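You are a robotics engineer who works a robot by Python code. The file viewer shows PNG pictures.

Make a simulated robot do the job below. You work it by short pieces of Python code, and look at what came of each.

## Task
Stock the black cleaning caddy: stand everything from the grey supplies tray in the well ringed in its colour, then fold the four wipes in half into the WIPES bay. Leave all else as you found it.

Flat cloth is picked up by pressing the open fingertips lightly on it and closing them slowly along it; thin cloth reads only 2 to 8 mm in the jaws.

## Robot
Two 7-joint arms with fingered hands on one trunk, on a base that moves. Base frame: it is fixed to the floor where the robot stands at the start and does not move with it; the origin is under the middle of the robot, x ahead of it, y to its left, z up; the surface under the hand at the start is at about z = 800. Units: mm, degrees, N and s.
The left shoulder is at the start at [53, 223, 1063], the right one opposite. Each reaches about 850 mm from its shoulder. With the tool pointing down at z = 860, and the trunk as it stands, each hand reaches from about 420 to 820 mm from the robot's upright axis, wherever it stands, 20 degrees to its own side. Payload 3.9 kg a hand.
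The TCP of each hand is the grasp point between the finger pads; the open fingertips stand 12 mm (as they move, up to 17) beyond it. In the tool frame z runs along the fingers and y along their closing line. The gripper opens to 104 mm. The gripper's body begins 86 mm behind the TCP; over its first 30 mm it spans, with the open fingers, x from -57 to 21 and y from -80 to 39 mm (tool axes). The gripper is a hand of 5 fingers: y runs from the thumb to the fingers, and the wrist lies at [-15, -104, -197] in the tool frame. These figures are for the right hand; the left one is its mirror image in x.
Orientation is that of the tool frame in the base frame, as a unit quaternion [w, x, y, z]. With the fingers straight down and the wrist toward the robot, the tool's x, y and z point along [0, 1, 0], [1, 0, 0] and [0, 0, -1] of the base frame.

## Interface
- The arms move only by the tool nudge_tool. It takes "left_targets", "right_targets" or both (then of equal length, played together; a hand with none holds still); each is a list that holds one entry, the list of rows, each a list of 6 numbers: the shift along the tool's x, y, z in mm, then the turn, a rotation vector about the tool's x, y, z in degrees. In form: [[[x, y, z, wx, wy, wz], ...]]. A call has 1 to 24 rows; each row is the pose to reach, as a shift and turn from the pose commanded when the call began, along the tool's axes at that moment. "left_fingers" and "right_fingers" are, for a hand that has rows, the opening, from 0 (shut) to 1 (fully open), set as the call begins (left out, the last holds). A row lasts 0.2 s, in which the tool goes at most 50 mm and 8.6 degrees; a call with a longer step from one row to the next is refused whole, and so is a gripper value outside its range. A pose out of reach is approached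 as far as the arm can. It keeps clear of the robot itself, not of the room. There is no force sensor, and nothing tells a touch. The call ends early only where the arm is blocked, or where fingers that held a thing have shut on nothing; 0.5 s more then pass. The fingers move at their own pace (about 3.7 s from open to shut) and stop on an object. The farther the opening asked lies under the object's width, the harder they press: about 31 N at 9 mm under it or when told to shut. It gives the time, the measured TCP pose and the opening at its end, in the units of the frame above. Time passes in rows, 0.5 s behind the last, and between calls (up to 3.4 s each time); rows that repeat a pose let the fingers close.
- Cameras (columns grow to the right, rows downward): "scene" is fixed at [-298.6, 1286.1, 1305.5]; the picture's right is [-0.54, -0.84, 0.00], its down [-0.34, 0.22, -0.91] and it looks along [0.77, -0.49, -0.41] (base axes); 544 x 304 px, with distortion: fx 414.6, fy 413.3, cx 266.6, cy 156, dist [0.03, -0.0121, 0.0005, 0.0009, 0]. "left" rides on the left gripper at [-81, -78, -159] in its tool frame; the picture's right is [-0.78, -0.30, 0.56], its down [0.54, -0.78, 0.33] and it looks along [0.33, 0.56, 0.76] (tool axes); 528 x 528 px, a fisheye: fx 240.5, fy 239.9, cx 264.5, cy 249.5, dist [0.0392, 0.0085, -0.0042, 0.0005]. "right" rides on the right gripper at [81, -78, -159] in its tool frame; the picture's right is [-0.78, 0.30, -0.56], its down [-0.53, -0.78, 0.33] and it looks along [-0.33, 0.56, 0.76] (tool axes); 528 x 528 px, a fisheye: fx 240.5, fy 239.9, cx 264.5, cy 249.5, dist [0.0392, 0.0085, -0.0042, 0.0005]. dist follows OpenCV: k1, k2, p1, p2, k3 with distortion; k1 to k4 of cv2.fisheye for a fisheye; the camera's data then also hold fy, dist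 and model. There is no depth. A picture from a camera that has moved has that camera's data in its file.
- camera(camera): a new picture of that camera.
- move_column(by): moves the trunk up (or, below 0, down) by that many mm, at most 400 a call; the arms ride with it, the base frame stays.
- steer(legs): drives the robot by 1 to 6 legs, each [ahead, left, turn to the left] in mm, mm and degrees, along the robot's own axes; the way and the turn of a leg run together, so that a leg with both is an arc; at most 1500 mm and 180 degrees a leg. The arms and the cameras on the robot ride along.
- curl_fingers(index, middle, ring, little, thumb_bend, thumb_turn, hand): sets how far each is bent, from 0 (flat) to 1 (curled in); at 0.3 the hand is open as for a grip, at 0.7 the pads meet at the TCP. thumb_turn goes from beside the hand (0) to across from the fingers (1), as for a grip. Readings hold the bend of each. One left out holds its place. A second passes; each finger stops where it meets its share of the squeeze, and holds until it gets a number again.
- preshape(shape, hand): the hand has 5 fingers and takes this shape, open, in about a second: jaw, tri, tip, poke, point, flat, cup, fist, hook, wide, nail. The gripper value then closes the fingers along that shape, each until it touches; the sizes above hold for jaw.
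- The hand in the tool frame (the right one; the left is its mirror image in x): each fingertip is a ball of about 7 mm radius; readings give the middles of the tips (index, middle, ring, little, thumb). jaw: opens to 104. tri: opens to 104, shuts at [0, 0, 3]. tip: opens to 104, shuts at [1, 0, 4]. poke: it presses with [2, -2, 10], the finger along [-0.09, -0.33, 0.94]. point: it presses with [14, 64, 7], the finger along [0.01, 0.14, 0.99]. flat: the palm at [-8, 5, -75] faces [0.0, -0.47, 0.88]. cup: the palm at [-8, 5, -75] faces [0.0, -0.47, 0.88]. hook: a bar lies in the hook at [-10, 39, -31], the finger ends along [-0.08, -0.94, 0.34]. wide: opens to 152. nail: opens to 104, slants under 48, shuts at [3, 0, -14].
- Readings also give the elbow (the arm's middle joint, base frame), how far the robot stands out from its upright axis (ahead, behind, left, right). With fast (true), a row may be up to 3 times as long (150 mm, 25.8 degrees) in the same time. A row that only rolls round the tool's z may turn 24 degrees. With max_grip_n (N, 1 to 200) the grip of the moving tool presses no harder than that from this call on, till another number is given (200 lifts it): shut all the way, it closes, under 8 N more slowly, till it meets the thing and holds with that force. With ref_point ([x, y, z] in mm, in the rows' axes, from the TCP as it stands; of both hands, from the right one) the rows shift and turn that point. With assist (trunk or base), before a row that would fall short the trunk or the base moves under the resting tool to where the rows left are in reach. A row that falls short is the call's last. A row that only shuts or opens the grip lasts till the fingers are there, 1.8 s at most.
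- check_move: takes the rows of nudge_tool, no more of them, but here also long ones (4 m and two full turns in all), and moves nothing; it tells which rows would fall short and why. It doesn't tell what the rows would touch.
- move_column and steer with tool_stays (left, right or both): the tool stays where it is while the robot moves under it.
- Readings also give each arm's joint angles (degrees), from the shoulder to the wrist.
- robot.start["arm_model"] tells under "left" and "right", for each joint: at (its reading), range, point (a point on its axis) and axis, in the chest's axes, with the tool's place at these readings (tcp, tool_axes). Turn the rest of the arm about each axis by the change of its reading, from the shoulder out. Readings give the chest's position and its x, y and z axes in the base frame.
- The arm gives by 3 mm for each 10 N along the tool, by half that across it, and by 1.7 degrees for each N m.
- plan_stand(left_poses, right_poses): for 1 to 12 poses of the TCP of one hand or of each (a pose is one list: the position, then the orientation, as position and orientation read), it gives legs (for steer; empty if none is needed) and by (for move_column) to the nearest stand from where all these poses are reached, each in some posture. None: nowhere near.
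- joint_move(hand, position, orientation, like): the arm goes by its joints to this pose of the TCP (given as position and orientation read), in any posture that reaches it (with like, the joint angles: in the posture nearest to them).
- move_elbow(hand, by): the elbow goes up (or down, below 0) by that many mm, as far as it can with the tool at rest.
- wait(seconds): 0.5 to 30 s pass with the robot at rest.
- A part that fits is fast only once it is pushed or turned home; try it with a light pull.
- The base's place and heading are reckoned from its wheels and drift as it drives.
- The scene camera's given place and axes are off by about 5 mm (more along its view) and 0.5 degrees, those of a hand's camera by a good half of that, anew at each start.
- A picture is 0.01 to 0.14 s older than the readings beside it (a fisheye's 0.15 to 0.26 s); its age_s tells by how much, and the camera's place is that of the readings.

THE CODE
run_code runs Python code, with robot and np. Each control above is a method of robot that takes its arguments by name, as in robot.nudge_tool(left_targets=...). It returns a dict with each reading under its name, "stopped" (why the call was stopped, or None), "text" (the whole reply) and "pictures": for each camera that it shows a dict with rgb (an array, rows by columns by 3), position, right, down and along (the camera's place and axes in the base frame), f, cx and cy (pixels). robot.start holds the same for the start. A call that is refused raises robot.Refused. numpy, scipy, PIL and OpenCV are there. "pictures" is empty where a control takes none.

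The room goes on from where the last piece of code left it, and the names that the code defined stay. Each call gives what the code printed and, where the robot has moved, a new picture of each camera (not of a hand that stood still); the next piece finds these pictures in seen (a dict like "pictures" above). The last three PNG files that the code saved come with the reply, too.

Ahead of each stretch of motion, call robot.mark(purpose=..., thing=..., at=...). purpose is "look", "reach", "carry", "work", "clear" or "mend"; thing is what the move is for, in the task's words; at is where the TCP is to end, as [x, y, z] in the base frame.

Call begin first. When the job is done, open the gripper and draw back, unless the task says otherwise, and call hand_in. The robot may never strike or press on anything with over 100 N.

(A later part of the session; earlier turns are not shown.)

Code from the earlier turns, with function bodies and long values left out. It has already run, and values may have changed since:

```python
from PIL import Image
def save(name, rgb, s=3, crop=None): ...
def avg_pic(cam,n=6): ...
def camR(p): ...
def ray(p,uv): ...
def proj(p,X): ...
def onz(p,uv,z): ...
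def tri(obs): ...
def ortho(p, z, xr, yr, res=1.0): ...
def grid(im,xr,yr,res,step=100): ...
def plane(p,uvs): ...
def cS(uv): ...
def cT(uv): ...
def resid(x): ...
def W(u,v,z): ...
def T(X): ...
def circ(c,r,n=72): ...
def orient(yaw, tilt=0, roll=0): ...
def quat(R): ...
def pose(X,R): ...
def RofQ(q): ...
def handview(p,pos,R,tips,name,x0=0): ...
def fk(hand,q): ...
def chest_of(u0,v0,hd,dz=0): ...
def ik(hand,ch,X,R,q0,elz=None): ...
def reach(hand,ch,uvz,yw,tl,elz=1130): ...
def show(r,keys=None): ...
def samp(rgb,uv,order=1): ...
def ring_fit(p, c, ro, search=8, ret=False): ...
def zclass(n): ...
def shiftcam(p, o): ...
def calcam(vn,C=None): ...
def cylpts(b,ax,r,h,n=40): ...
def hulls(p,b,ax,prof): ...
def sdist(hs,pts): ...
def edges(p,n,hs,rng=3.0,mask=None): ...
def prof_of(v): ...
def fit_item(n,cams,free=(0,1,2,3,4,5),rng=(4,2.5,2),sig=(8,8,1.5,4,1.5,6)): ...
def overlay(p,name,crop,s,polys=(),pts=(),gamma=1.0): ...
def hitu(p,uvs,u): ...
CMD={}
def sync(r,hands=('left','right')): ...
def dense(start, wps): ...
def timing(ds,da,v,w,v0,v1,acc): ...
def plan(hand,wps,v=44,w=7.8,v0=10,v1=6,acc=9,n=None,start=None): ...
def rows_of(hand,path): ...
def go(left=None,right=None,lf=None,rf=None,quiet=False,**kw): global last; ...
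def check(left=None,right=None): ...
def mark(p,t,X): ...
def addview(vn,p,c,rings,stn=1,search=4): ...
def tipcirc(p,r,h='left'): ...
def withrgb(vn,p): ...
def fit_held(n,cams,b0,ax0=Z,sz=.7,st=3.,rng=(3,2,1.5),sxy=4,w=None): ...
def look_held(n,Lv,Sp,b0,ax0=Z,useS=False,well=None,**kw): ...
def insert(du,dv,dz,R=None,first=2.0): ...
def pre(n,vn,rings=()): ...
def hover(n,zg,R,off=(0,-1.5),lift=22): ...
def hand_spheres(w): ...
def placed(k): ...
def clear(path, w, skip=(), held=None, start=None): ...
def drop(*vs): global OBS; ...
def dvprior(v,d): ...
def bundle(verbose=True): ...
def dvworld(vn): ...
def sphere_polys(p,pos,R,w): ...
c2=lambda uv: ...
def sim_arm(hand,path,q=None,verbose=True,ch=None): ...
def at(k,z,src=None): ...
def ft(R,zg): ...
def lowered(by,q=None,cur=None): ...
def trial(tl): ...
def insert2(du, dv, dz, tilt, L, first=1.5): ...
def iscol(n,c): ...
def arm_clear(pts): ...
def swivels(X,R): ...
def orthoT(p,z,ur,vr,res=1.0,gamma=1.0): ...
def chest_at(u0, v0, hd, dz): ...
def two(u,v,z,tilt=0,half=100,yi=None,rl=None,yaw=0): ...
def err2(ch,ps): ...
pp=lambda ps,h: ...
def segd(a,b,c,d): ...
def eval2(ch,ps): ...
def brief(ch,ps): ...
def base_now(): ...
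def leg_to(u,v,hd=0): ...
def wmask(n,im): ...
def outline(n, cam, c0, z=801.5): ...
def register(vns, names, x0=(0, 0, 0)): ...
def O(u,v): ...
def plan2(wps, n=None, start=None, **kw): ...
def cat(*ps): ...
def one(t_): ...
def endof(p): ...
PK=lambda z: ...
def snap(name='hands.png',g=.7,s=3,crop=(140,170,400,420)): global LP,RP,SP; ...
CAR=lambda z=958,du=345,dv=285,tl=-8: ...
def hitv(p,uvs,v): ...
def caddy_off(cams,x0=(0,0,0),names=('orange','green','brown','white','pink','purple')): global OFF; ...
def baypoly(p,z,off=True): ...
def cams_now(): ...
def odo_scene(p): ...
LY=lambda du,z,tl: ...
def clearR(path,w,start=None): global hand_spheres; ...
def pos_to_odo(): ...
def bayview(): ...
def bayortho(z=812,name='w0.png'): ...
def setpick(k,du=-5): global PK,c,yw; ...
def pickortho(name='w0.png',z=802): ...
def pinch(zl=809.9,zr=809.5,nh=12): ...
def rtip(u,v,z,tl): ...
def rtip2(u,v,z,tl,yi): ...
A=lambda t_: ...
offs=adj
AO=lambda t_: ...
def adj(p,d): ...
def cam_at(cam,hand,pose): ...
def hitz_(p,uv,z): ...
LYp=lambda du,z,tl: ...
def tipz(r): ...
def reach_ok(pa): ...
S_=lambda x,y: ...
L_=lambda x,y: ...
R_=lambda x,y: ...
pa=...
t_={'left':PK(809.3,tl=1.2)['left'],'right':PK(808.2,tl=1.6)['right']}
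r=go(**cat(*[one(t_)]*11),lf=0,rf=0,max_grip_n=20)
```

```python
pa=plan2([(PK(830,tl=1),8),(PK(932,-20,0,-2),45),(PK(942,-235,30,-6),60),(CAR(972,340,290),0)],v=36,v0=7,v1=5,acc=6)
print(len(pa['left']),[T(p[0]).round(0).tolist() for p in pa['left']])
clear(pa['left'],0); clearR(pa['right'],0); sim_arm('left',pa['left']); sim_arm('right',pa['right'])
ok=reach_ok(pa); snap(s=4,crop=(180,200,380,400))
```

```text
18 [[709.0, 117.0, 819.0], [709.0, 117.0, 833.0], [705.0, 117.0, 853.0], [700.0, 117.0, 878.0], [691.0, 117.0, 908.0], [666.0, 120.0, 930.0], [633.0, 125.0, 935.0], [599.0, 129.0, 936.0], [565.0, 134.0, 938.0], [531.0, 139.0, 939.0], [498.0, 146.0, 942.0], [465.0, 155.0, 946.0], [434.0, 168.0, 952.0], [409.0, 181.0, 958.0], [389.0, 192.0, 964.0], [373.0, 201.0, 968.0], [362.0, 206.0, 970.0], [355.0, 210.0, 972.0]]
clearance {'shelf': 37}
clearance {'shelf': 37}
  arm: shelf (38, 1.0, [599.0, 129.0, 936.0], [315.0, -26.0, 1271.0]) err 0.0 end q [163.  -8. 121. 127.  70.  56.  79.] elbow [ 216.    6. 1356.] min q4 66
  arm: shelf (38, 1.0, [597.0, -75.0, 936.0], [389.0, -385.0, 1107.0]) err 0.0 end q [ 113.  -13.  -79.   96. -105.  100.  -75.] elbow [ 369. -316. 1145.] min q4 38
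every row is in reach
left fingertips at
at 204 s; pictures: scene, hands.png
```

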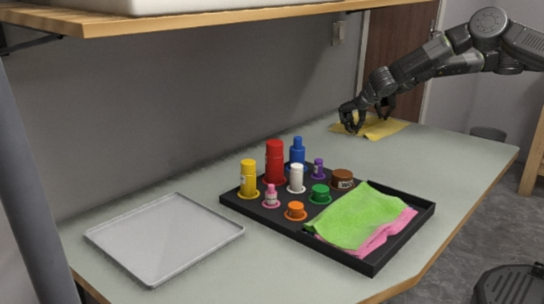

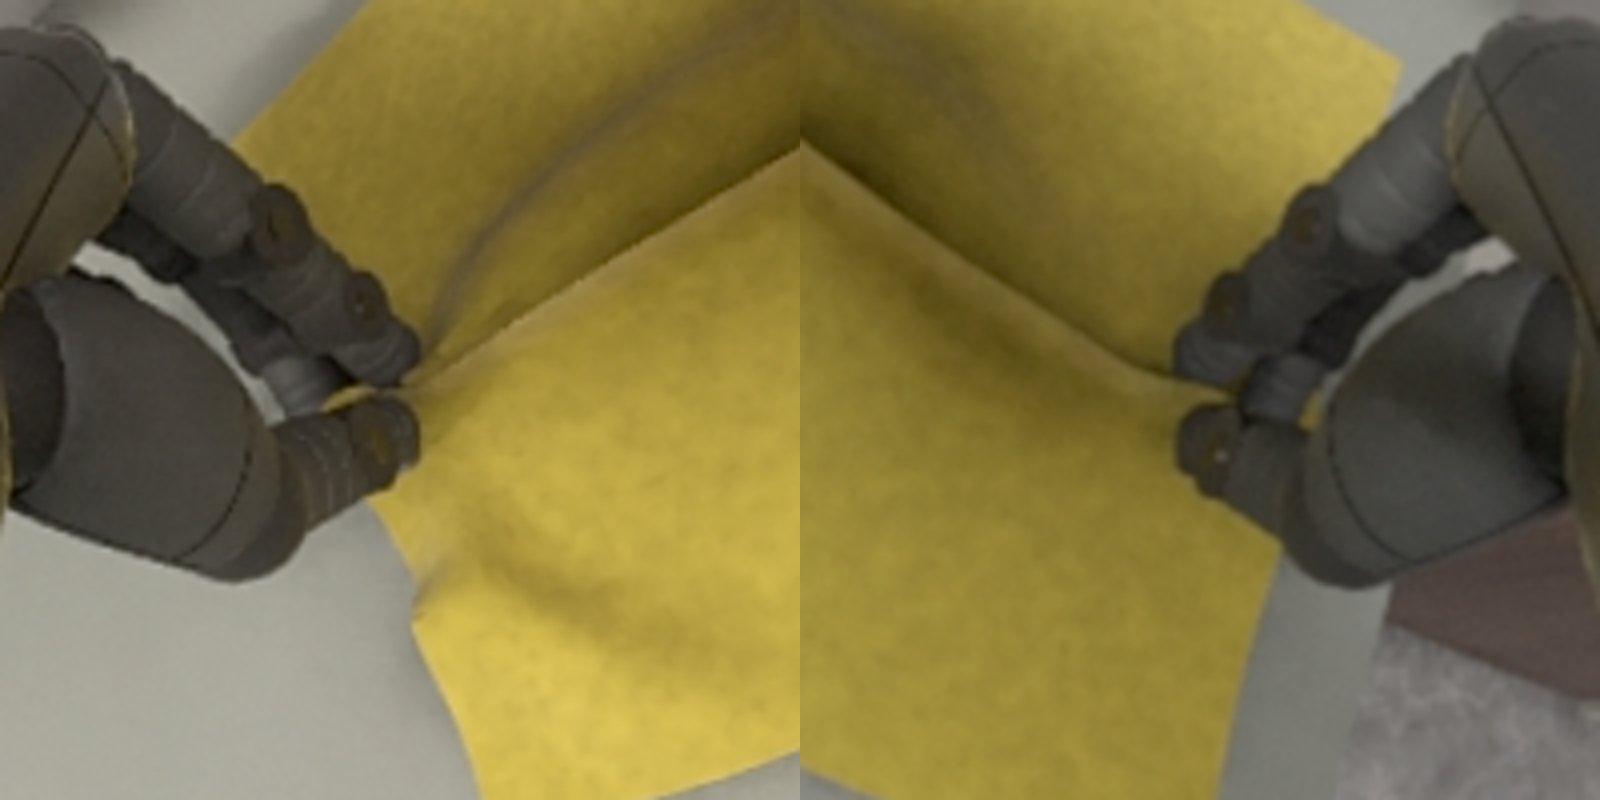

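```python
pickortho(); cl,cr,cs=cams_now()
Image.fromarray(np.hstack([overlay(cl,None,(200,90,528,440),2.6,[],[],.6),overlay(cr,None,(0,90,328,440),2.6,[],[],.6)])).save('hands.png')
```

```text
at 204 s; pictures: w0.png, hands.png
```

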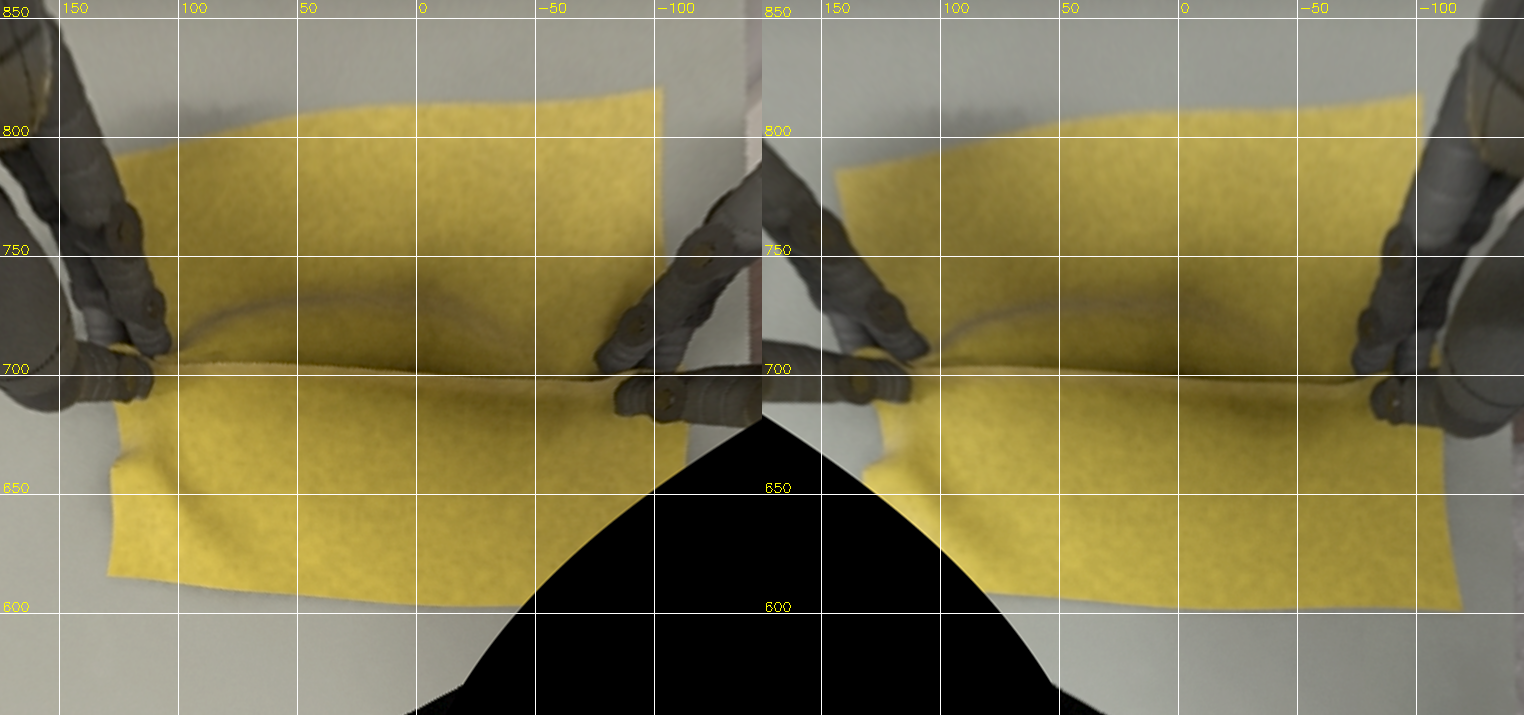

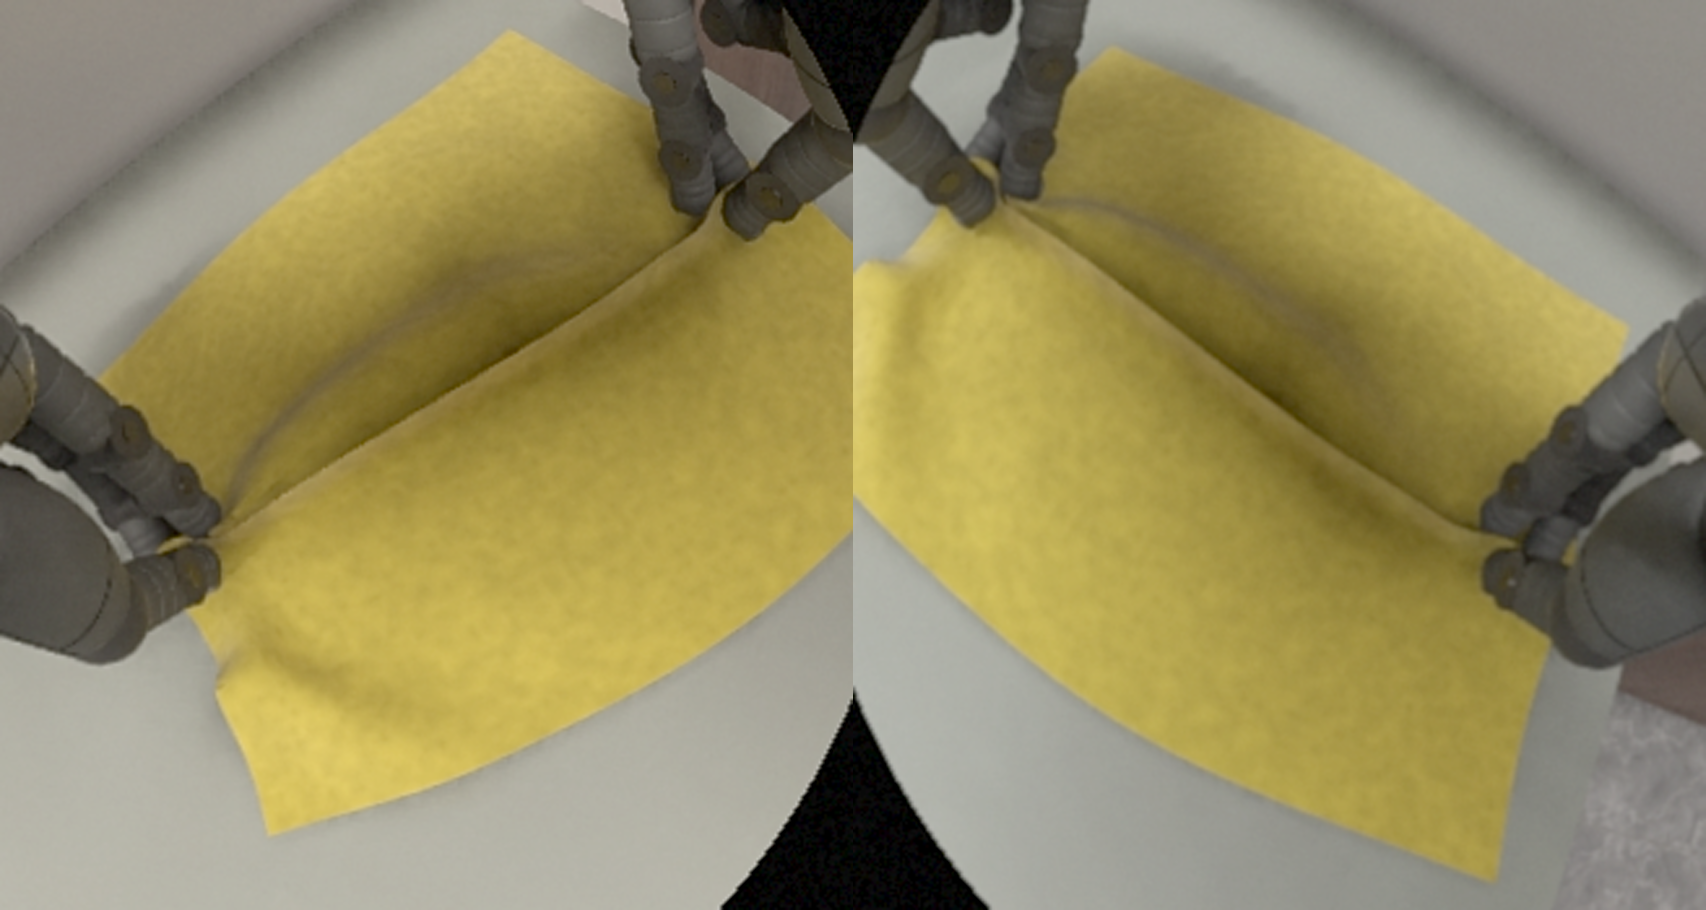

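```python
PR=lambda z,du,tl:PK(z,du,0,tl)['right']
pr=[PR(813,0,1.5),PR(815.5,0,1.3),PR(816,1,1.1),PR(816,3,1),PR(816,5,.9),PR(815.5,6.5,.8),PR(813.5,7,.8),PR(810.5,7,.8),PR(808.3,7,.8)]
mark('mend','yellow wipe',pr[-1][0])
r=go(right=pr,rf=40/102); show(r,['fingertips']); tipz(r); snap(s=4,crop=(180,200,380,400)); pickortho()
```

```text
right rows 9 t 206.3 at [712.5 -88.9 811. ] err [ 0.2 -1.7  2.7] [-0.17 -0.05 -0.25] open 42.7 elbow [ 379. -323. 1034.] q [93.0, -11.7, -92.2, 34.5, -120.1, 56.8, -125.0]
left_fingertips [[-10.6, -0.3, 2.8], [8.5, -2.4, 2.1], [25.5, -4.1, -65.2], [36.8, -6.2, -70.1], [-3.1, -14.8, 2.8]]
right_fingertips [[8.4, 28.0, 3.9], [-8.5, 28.2, 4.8], [-25.2, -6.7, -54.9], [-36.6, -8.4, -61.0], [1.3, -28.2, 2.7]]
left [[709.4, 105.6, 811.0], [708.6, 124.8, 810.4], [695.4, 114.0, 810.2]]
right [[740.3, -79.4, 808.2], [741.0, -96.2, 806.2], [684.3, -88.2, 807.9]]
at 206 s; pictures: scene, right, hands.png, w0.png
```

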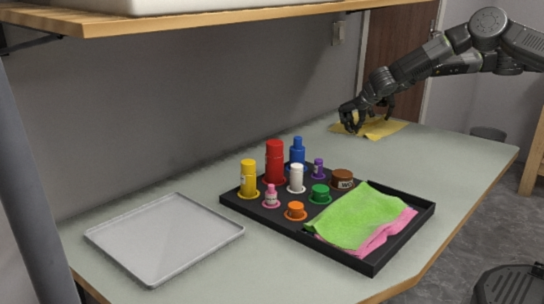

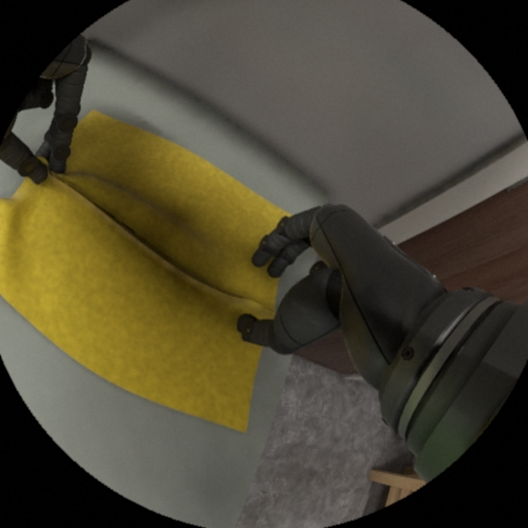

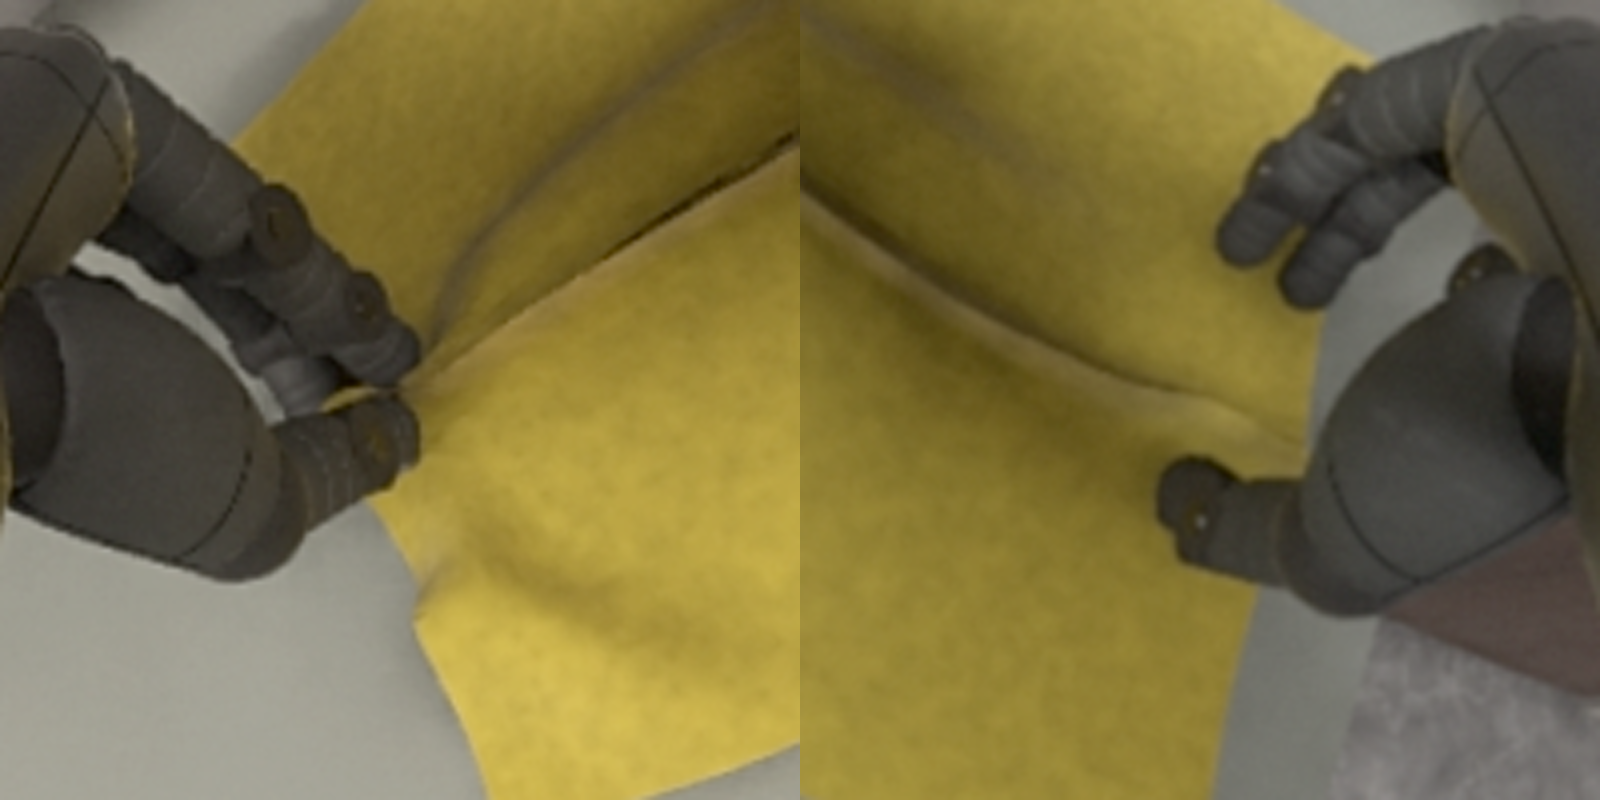

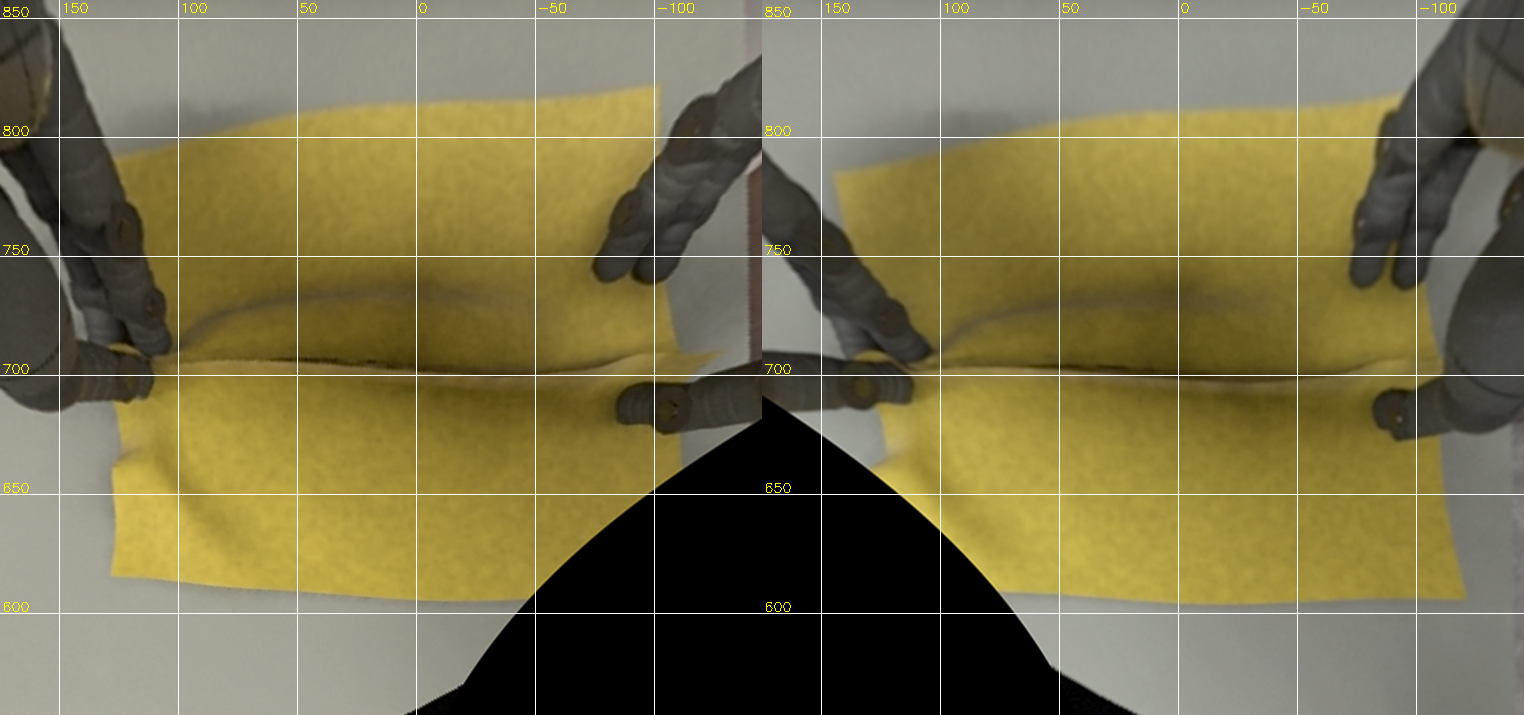

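```python
mark('mend','yellow wipe',CMD['right'][0])
r=go(right=[PR(808.3,7,.95)]*10,rf=0,max_grip_n=20); show(r,['fingertips']); tipz(r); snap(s=4,crop=(180,200,380,400)); pickortho()
```

```text
right rows 10 t 208.8 at [712.2 -88.6 811.8] err [-0.2 -1.4  3.5] [-0.17  0.1  -0.25] open 0.0 elbow [ 378. -322. 1034.] q [93.1, -11.8, -92.1, 34.3, -120.0, 56.9, -125.1]
left_fingertips [[-10.6, -0.3, 2.8], [8.5, -2.4, 2.1], [25.5, -4.1, -65.2], [36.8, -6.2, -70.1], [-3.1, -14.8, 2.8]]
right_fingertips [[11.6, 1.0, 3.7], [-10.6, 3.1, 3.5], [-25.3, -7.1, -58.3], [-35.9, -7.6, -64.9], [0.4, -10.9, 2.6]]
left [[709.3, 105.6, 811.0], [708.5, 124.8, 810.4], [695.4, 114.0, 810.1]]
right [[712.9, -76.7, 808.9], [715.6, -98.8, 807.7], [701.3, -88.3, 809.0]]
at 209 s; pictures: scene, right, hands.png, w0.png
```

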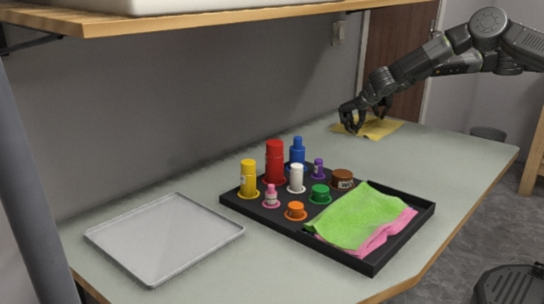

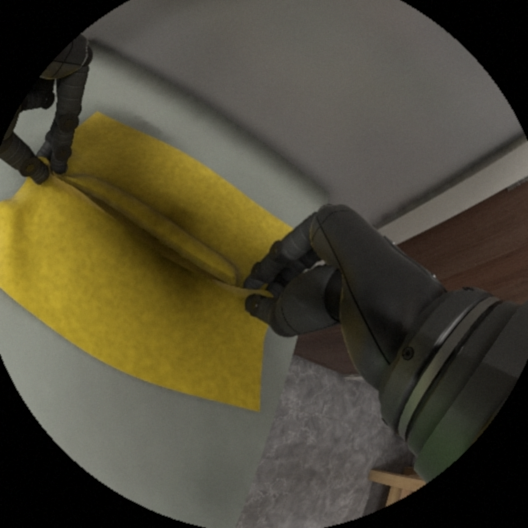

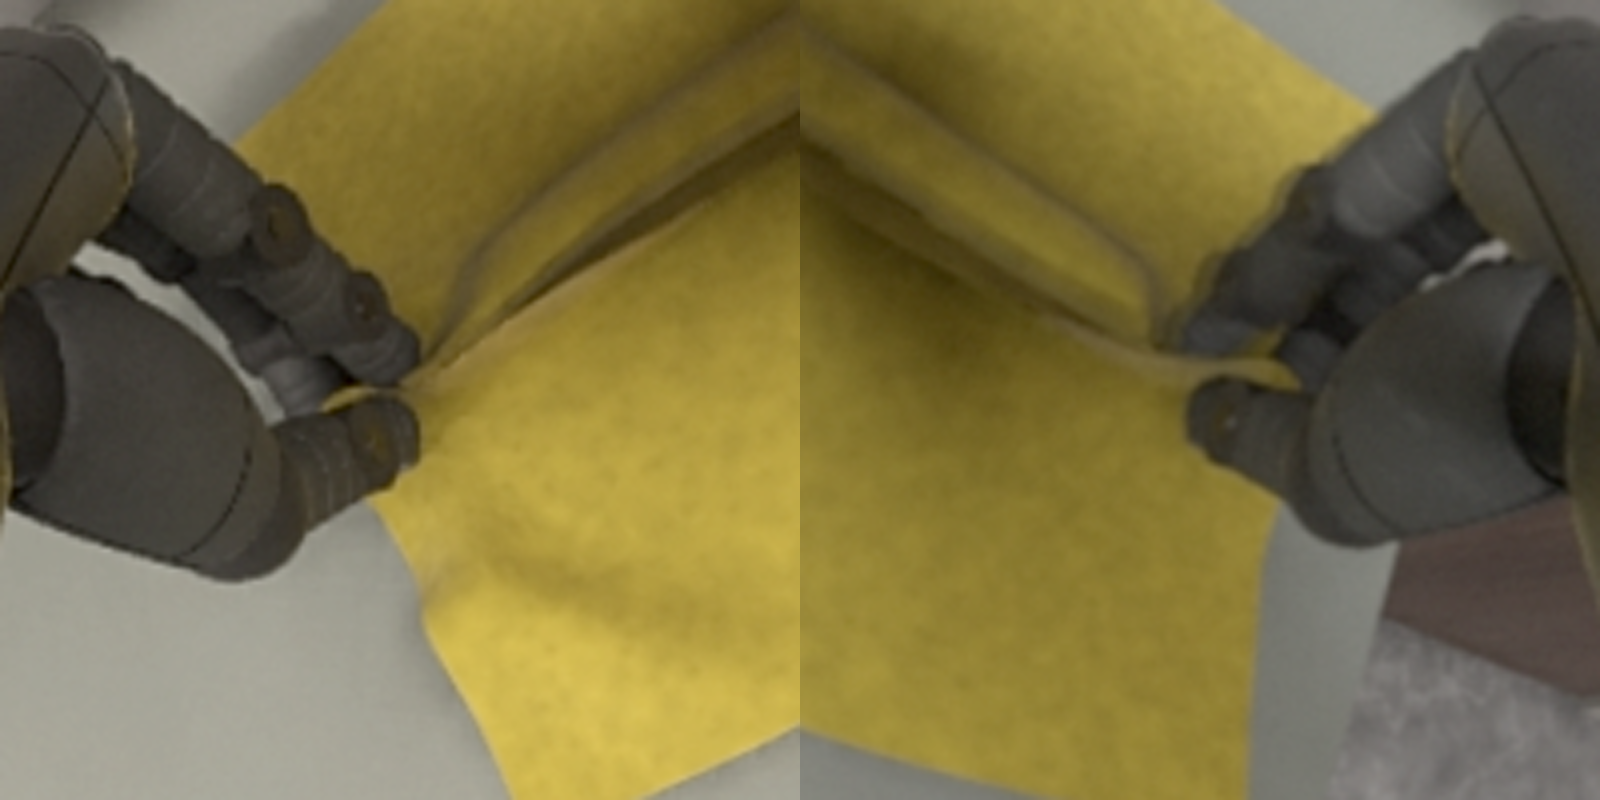

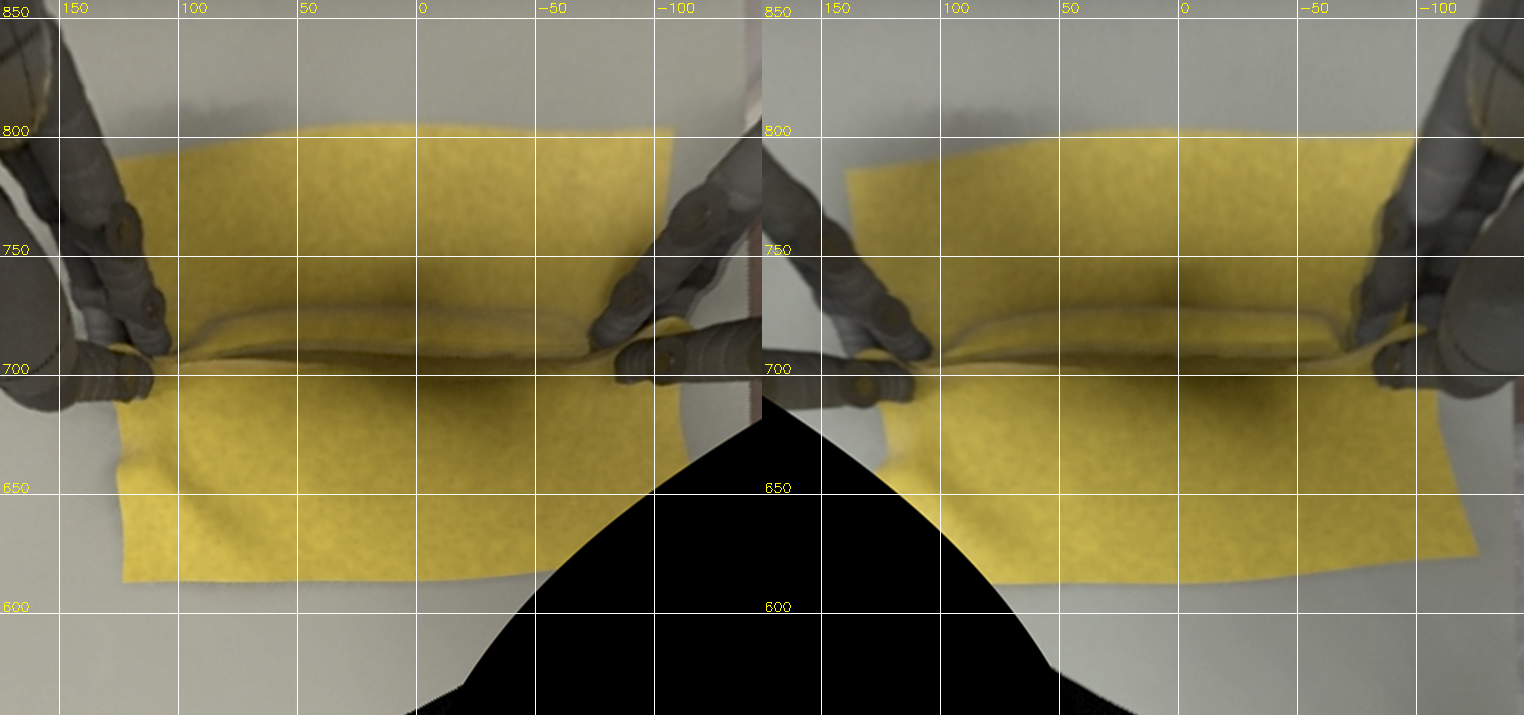

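```python
pa=plan2([(offs(PK(830,tl=1),dr=(6,0,0)),8),(PK(932,-20,0,-2),45),(PK(942,-235,30,-6),60),(offs(CAR(972,340,290),dr=(-3,0,0)),0)],v=36,v0=7,v1=5,acc=6)
print(len(pa['left'])); sim_arm('left',pa['left']); sim_arm('right',pa['right'])
if reach_ok(pa):
    mark('carry','yellow wipe',pa['left'][-1][0])
    r=go(**pa); show(r,['fingertips']); snap(); cl,cr,cs=cams_now(); overlay(cs,'s.png',(400,60,520,180),7,[],[],.7)
```

```text
18
  arm: shelf (38, 1.0, [599.0, 129.0, 936.0], [315.0, -26.0, 1271.0]) err 0.0 end q [163.  -8. 121. 127.  70.  56.  79.] elbow [ 216.    6. 1356.] min q4 66
  arm: shelf (38, 1.0, [597.0, -75.0, 936.0], [388.0, -385.0, 1108.0]) err 0.0 end q [ 113.  -13.  -79.   97. -105.  100.  -74.] elbow [ 368. -315. 1146.] min q4 33
every row is in reach
left fingertips at
left rows 18 t 213.4 at [354.7 208.1 972.8] err [-0.4 -1.8  0.8] [ 0.18 -0.14  0.2 ] open 0.0 elbow [ 183.   24. 1372.] q [169.7, -5.6, 126.5, 128.0, 65.1, 48.5, 83.1]
right rows 18 t 213.4 at [351.8   4.4 972.5] err [-0.2 -1.5  0.5] [-0.09  0.32 -0.2 ] open 0.0 elbow [ 349. -325. 1205.] q [124.2, -11.3, -87.7, 97.3, -94.3, 88.3, -71.8]
left_fingertips [[-10.6, -0.3, 2.8], [8.4, -3.9, 1.6], [25.5, -4.1, -65.2], [36.8, -6.2, -70.1], [-3.1, -14.8, 2.8]]
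right_fingertips [[12.6, 2.4, 4.4], [-8.2, -3.2, 1.8], [-25.6, -3.9, -66.0], [-36.8, -5.8, -70.3], [4.2, -8.6, 2.8]]
at 214 s; pictures: scene, right, left, hands.png, s.png
```

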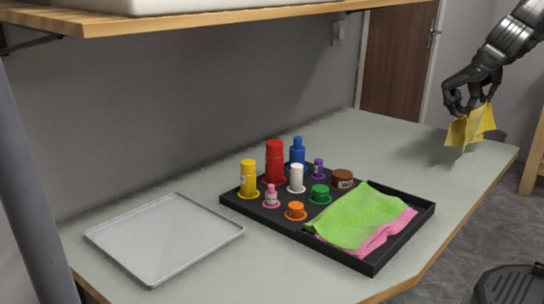

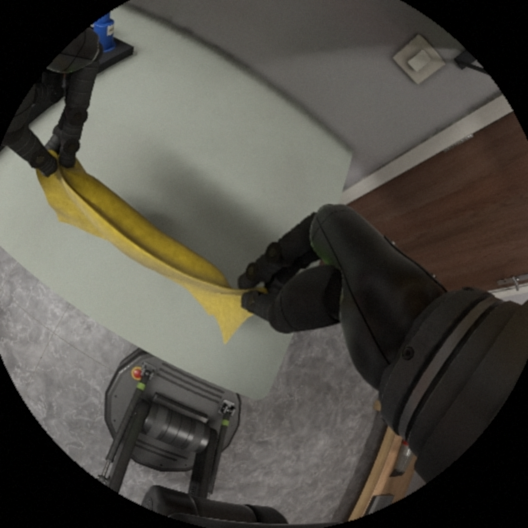

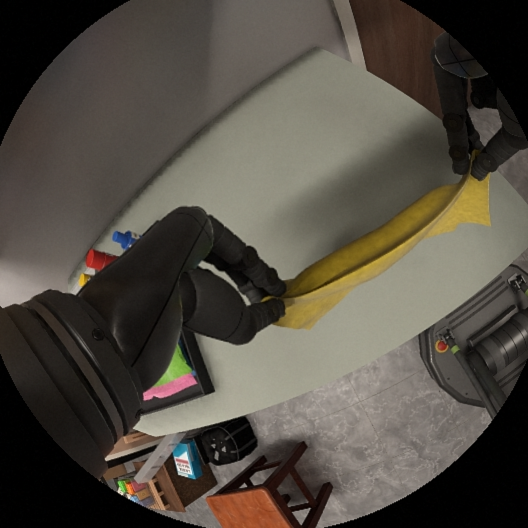

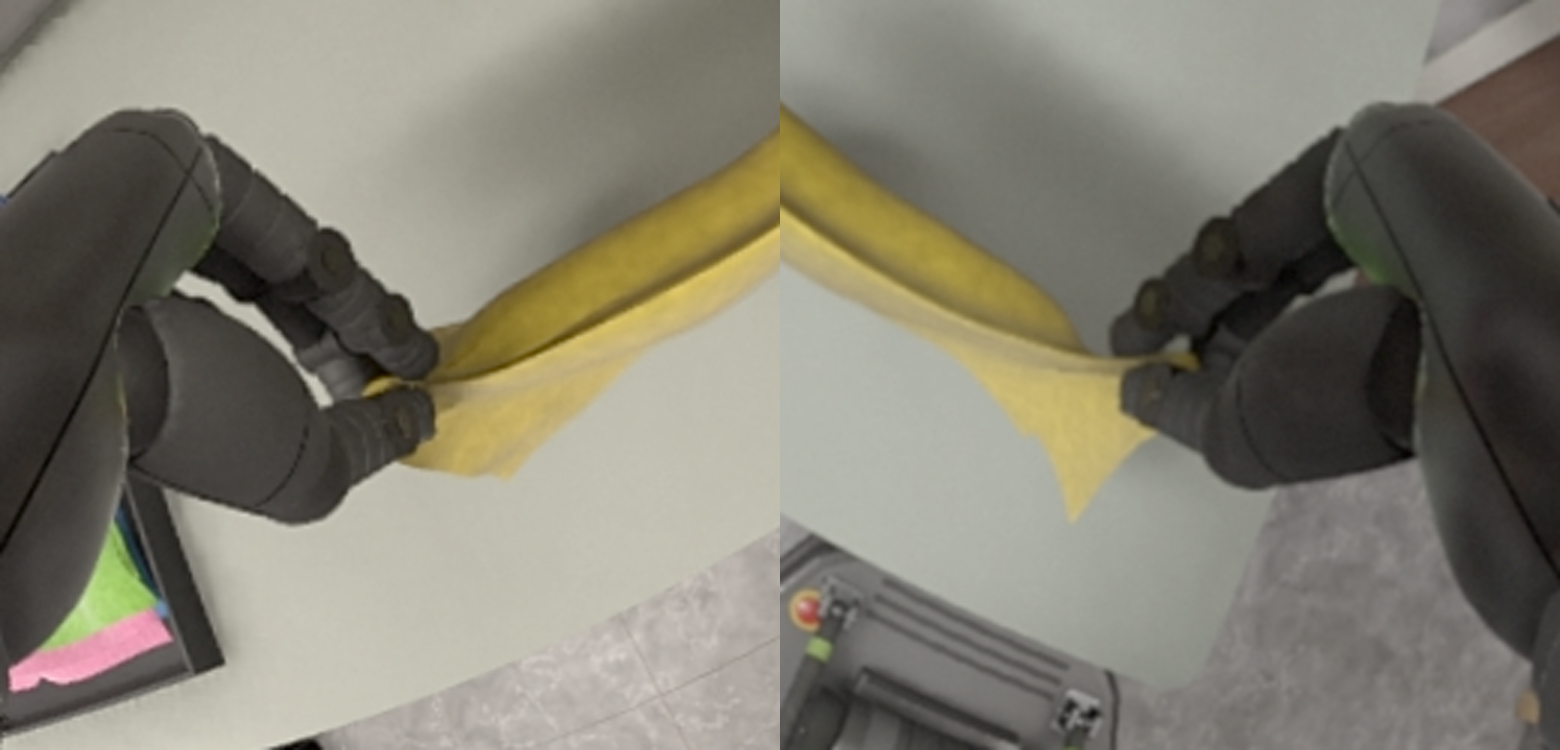

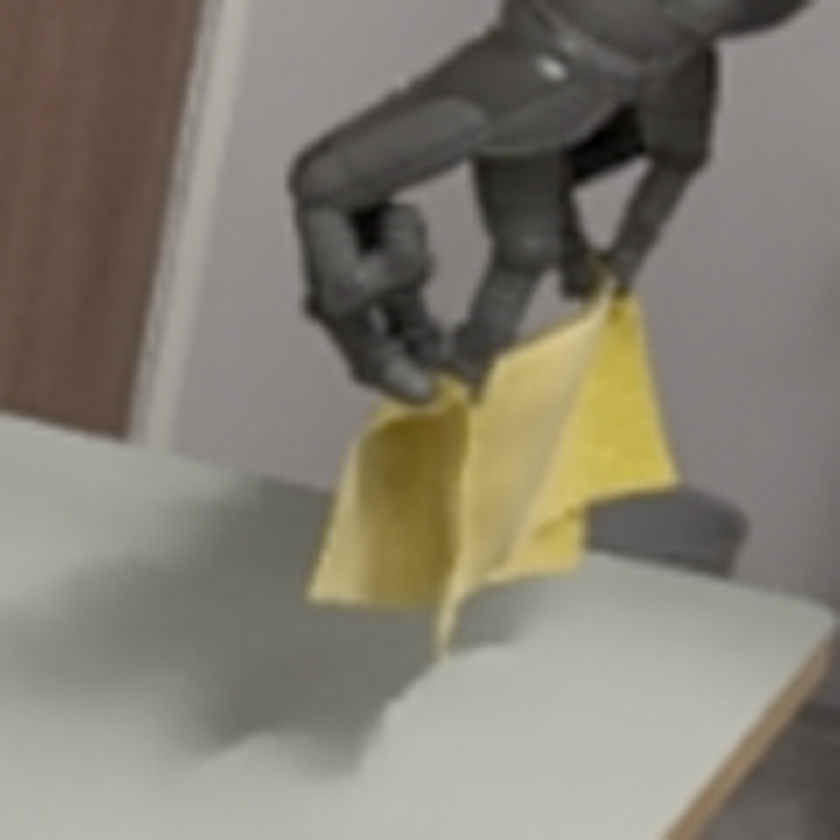

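```python
snap(); cl,cr,cs=cams_now(); overlay(cs,'s.png',(420,70,520,170),9,[],[],.7)
Image.fromarray(np.hstack([overlay(cl,None,(240,130,520,360),3.2,[],[],.7),overlay(cr,None,(10,130,290,360),3.2,[],[],.7)])).save('hands.png')
```

```text
at 214 s; pictures: s.png, hands.png
```

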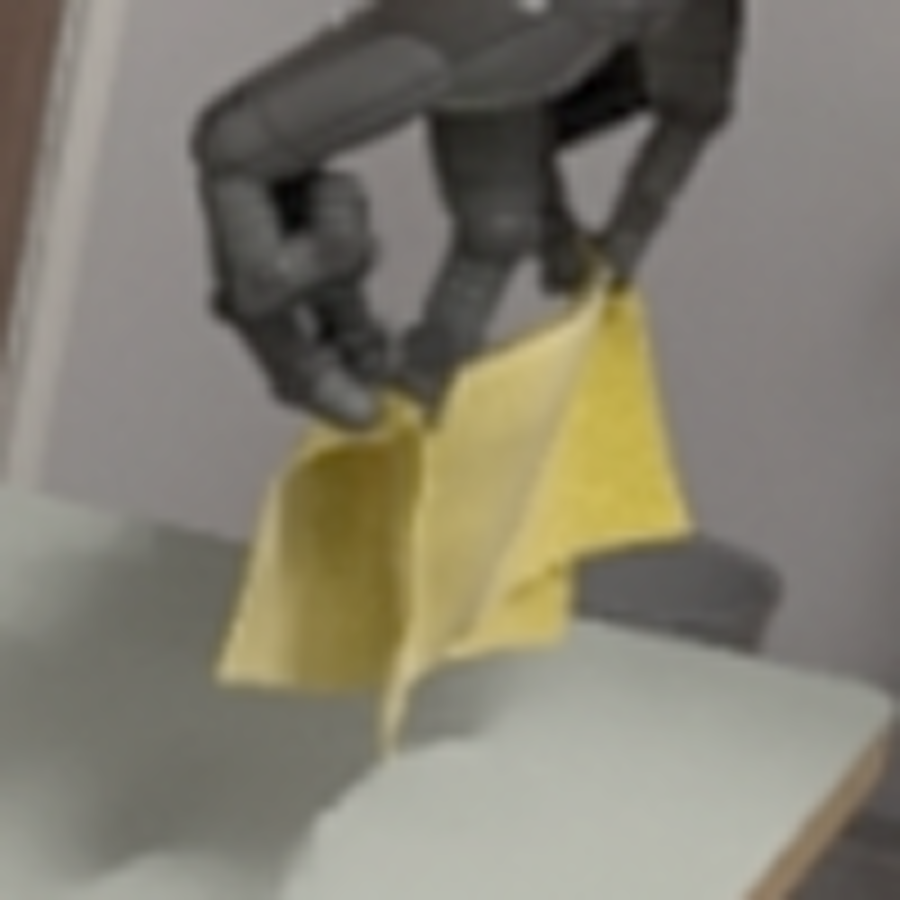

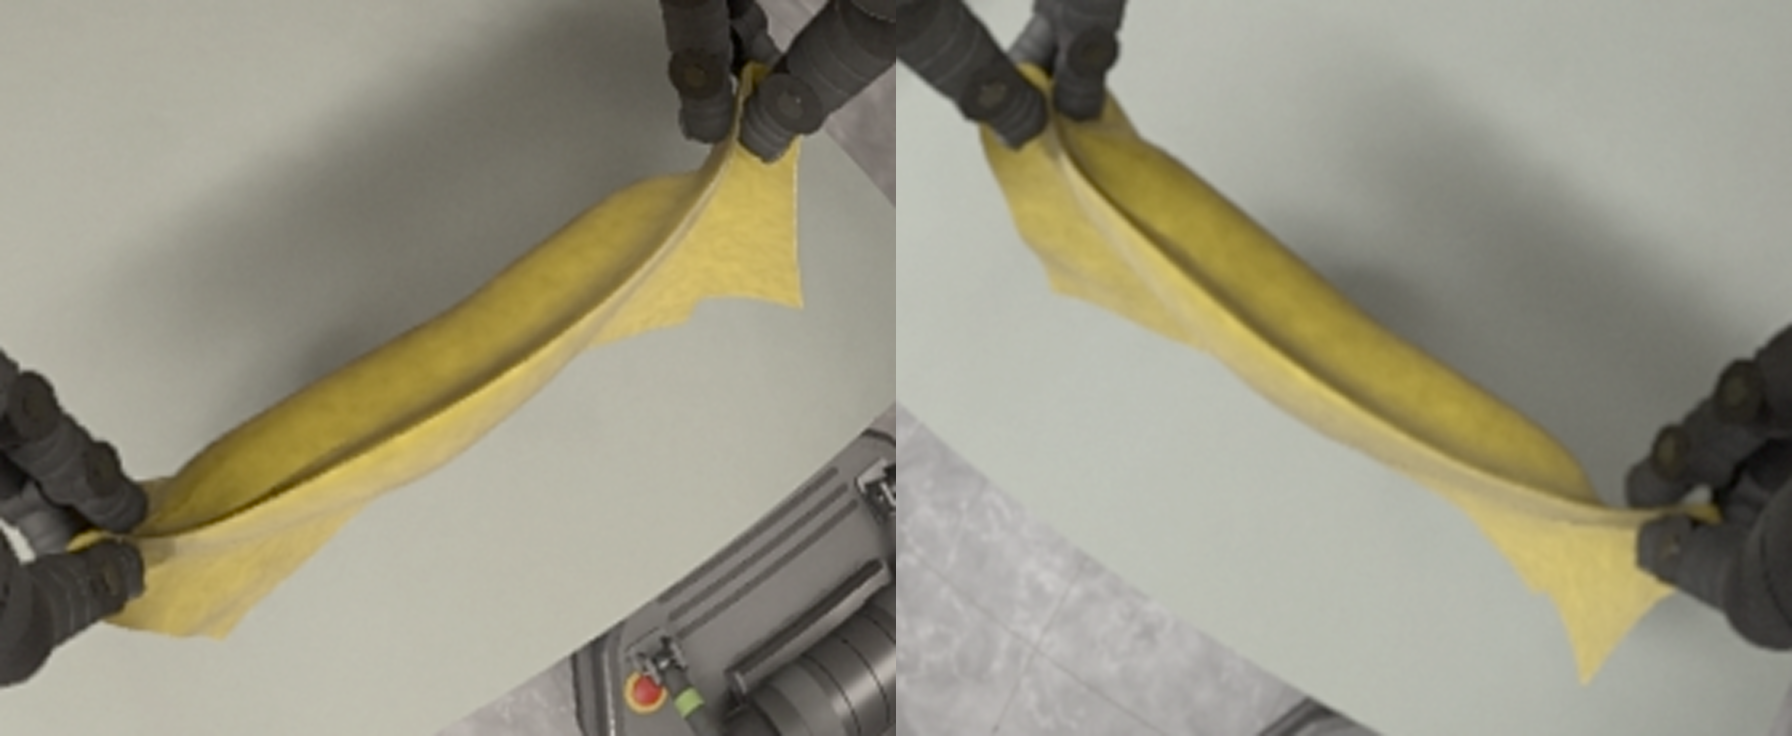

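```python
so=odo_scene(cs)
S_=lambda x,y:np.array([[420+x/9-.5,70+y/9-.5]]); L_=lambda x,y:np.array([[240+x/3.2-.5,130+y/3.2-.5]]); R_=lambda x,y:np.array([[10+(x-896)/3.2-.5,130+y/3.2-.5]])
zz=[]
for n,ob in (('near-left',[(so,S_(388,755)),(cl,L_(222,639)),(cr,R_(1052,290))]),('near-right',[(so,S_(695,533)),(cl,L_(802,307)),(cr,R_(1586,686))]),('far-right',[(so,S_(563,640)),(cl,L_(692,320)),(cr,R_(1535,590))])):
    X,res=tri(ob); print(n,T(X).round(1),np.round(res,1)); zz.append(X[2])
print('far-left',[hitv(so,S_(218,683),v).round(0).tolist() for v in(210,230)])
if min(zz)>843:
    bx,bh=base_now(); tgt=CMD['left'][0]+W(3,322,0)-W(bx[0],bx[1],0)
    mark('carry','yellow wipe',tgt)
    lg=leg_to(3,322); print(lg)
    r=robot.steer(legs=[lg]); last=r; sync(last); print(r['stopped'],base_now(),{k:T(CMD[k][0]).round(1) for k in CMD})
    snap(); cl,cr,cs=cams_now(); caddy_off([cl,cr]); pos_to_odo()
    overlay(cs,'s.png',(290,110,450,285),6,[],[],.7)
    Image.fromarray(np.hstack([overlay(cl,None,(240,130,520,360),3.2,[],[],.7),overlay(cr,None,(10,130,290,360),3.2,[],[],.7)])).save('hands.png')
```

```text
near-left [322.4 220.1 871.2] [0.9 1.3 1.5]
near-right [306.2 -18.  880.7] [1.  0.9 0.4]
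far-right [331.8   4.7 842.6] [0.9 2.7 2.4]
far-left [[[377.0, 210.0, 876.0]], [[371.0, 230.0, 884.0]]]
at 214 s; pictures: none, as the robot has not moved
```

```python
bx,bh=base_now(); tgt=CMD['left'][0]+W(3,322,0)-W(bx[0],bx[1],0)
mark('carry','yellow wipe',tgt)
lg=leg_to(3,322); print(lg)
r=robot.steer(legs=[lg]); last=r; sync(last); print(r['stopped'],base_now(),{k:T(CMD[k][0]).round(1) for k in CMD})
snap(); cl,cr,cs=cams_now(); caddy_off([cl,cr]); pos_to_odo()
overlay(cs,'s.png',(290,110,450,285),6,[],[],.7)
Image.fromarray(np.hstack([overlay(cl,None,(240,130,520,360),3.2,[],[],.7),overlay(cr,None,(10,130,290,360),3.2,[],[],.7)])).save('hands.png')
```

```text
[-13.0, 504.1, 0.2]
None (array([  0.37722275, 336.00950538]), np.float64(-1.7763568394002505e-15)) {'left': array([339.9, 730.2, 972.3]), 'right': array([339. , 526.3, 972.2])}
caddy [-2.26  2.13  0.04] n 230 med 0.51 bay centre [385.5 611.1]
at 218 s; pictures: scene, right, left, s.png, hands.png
```

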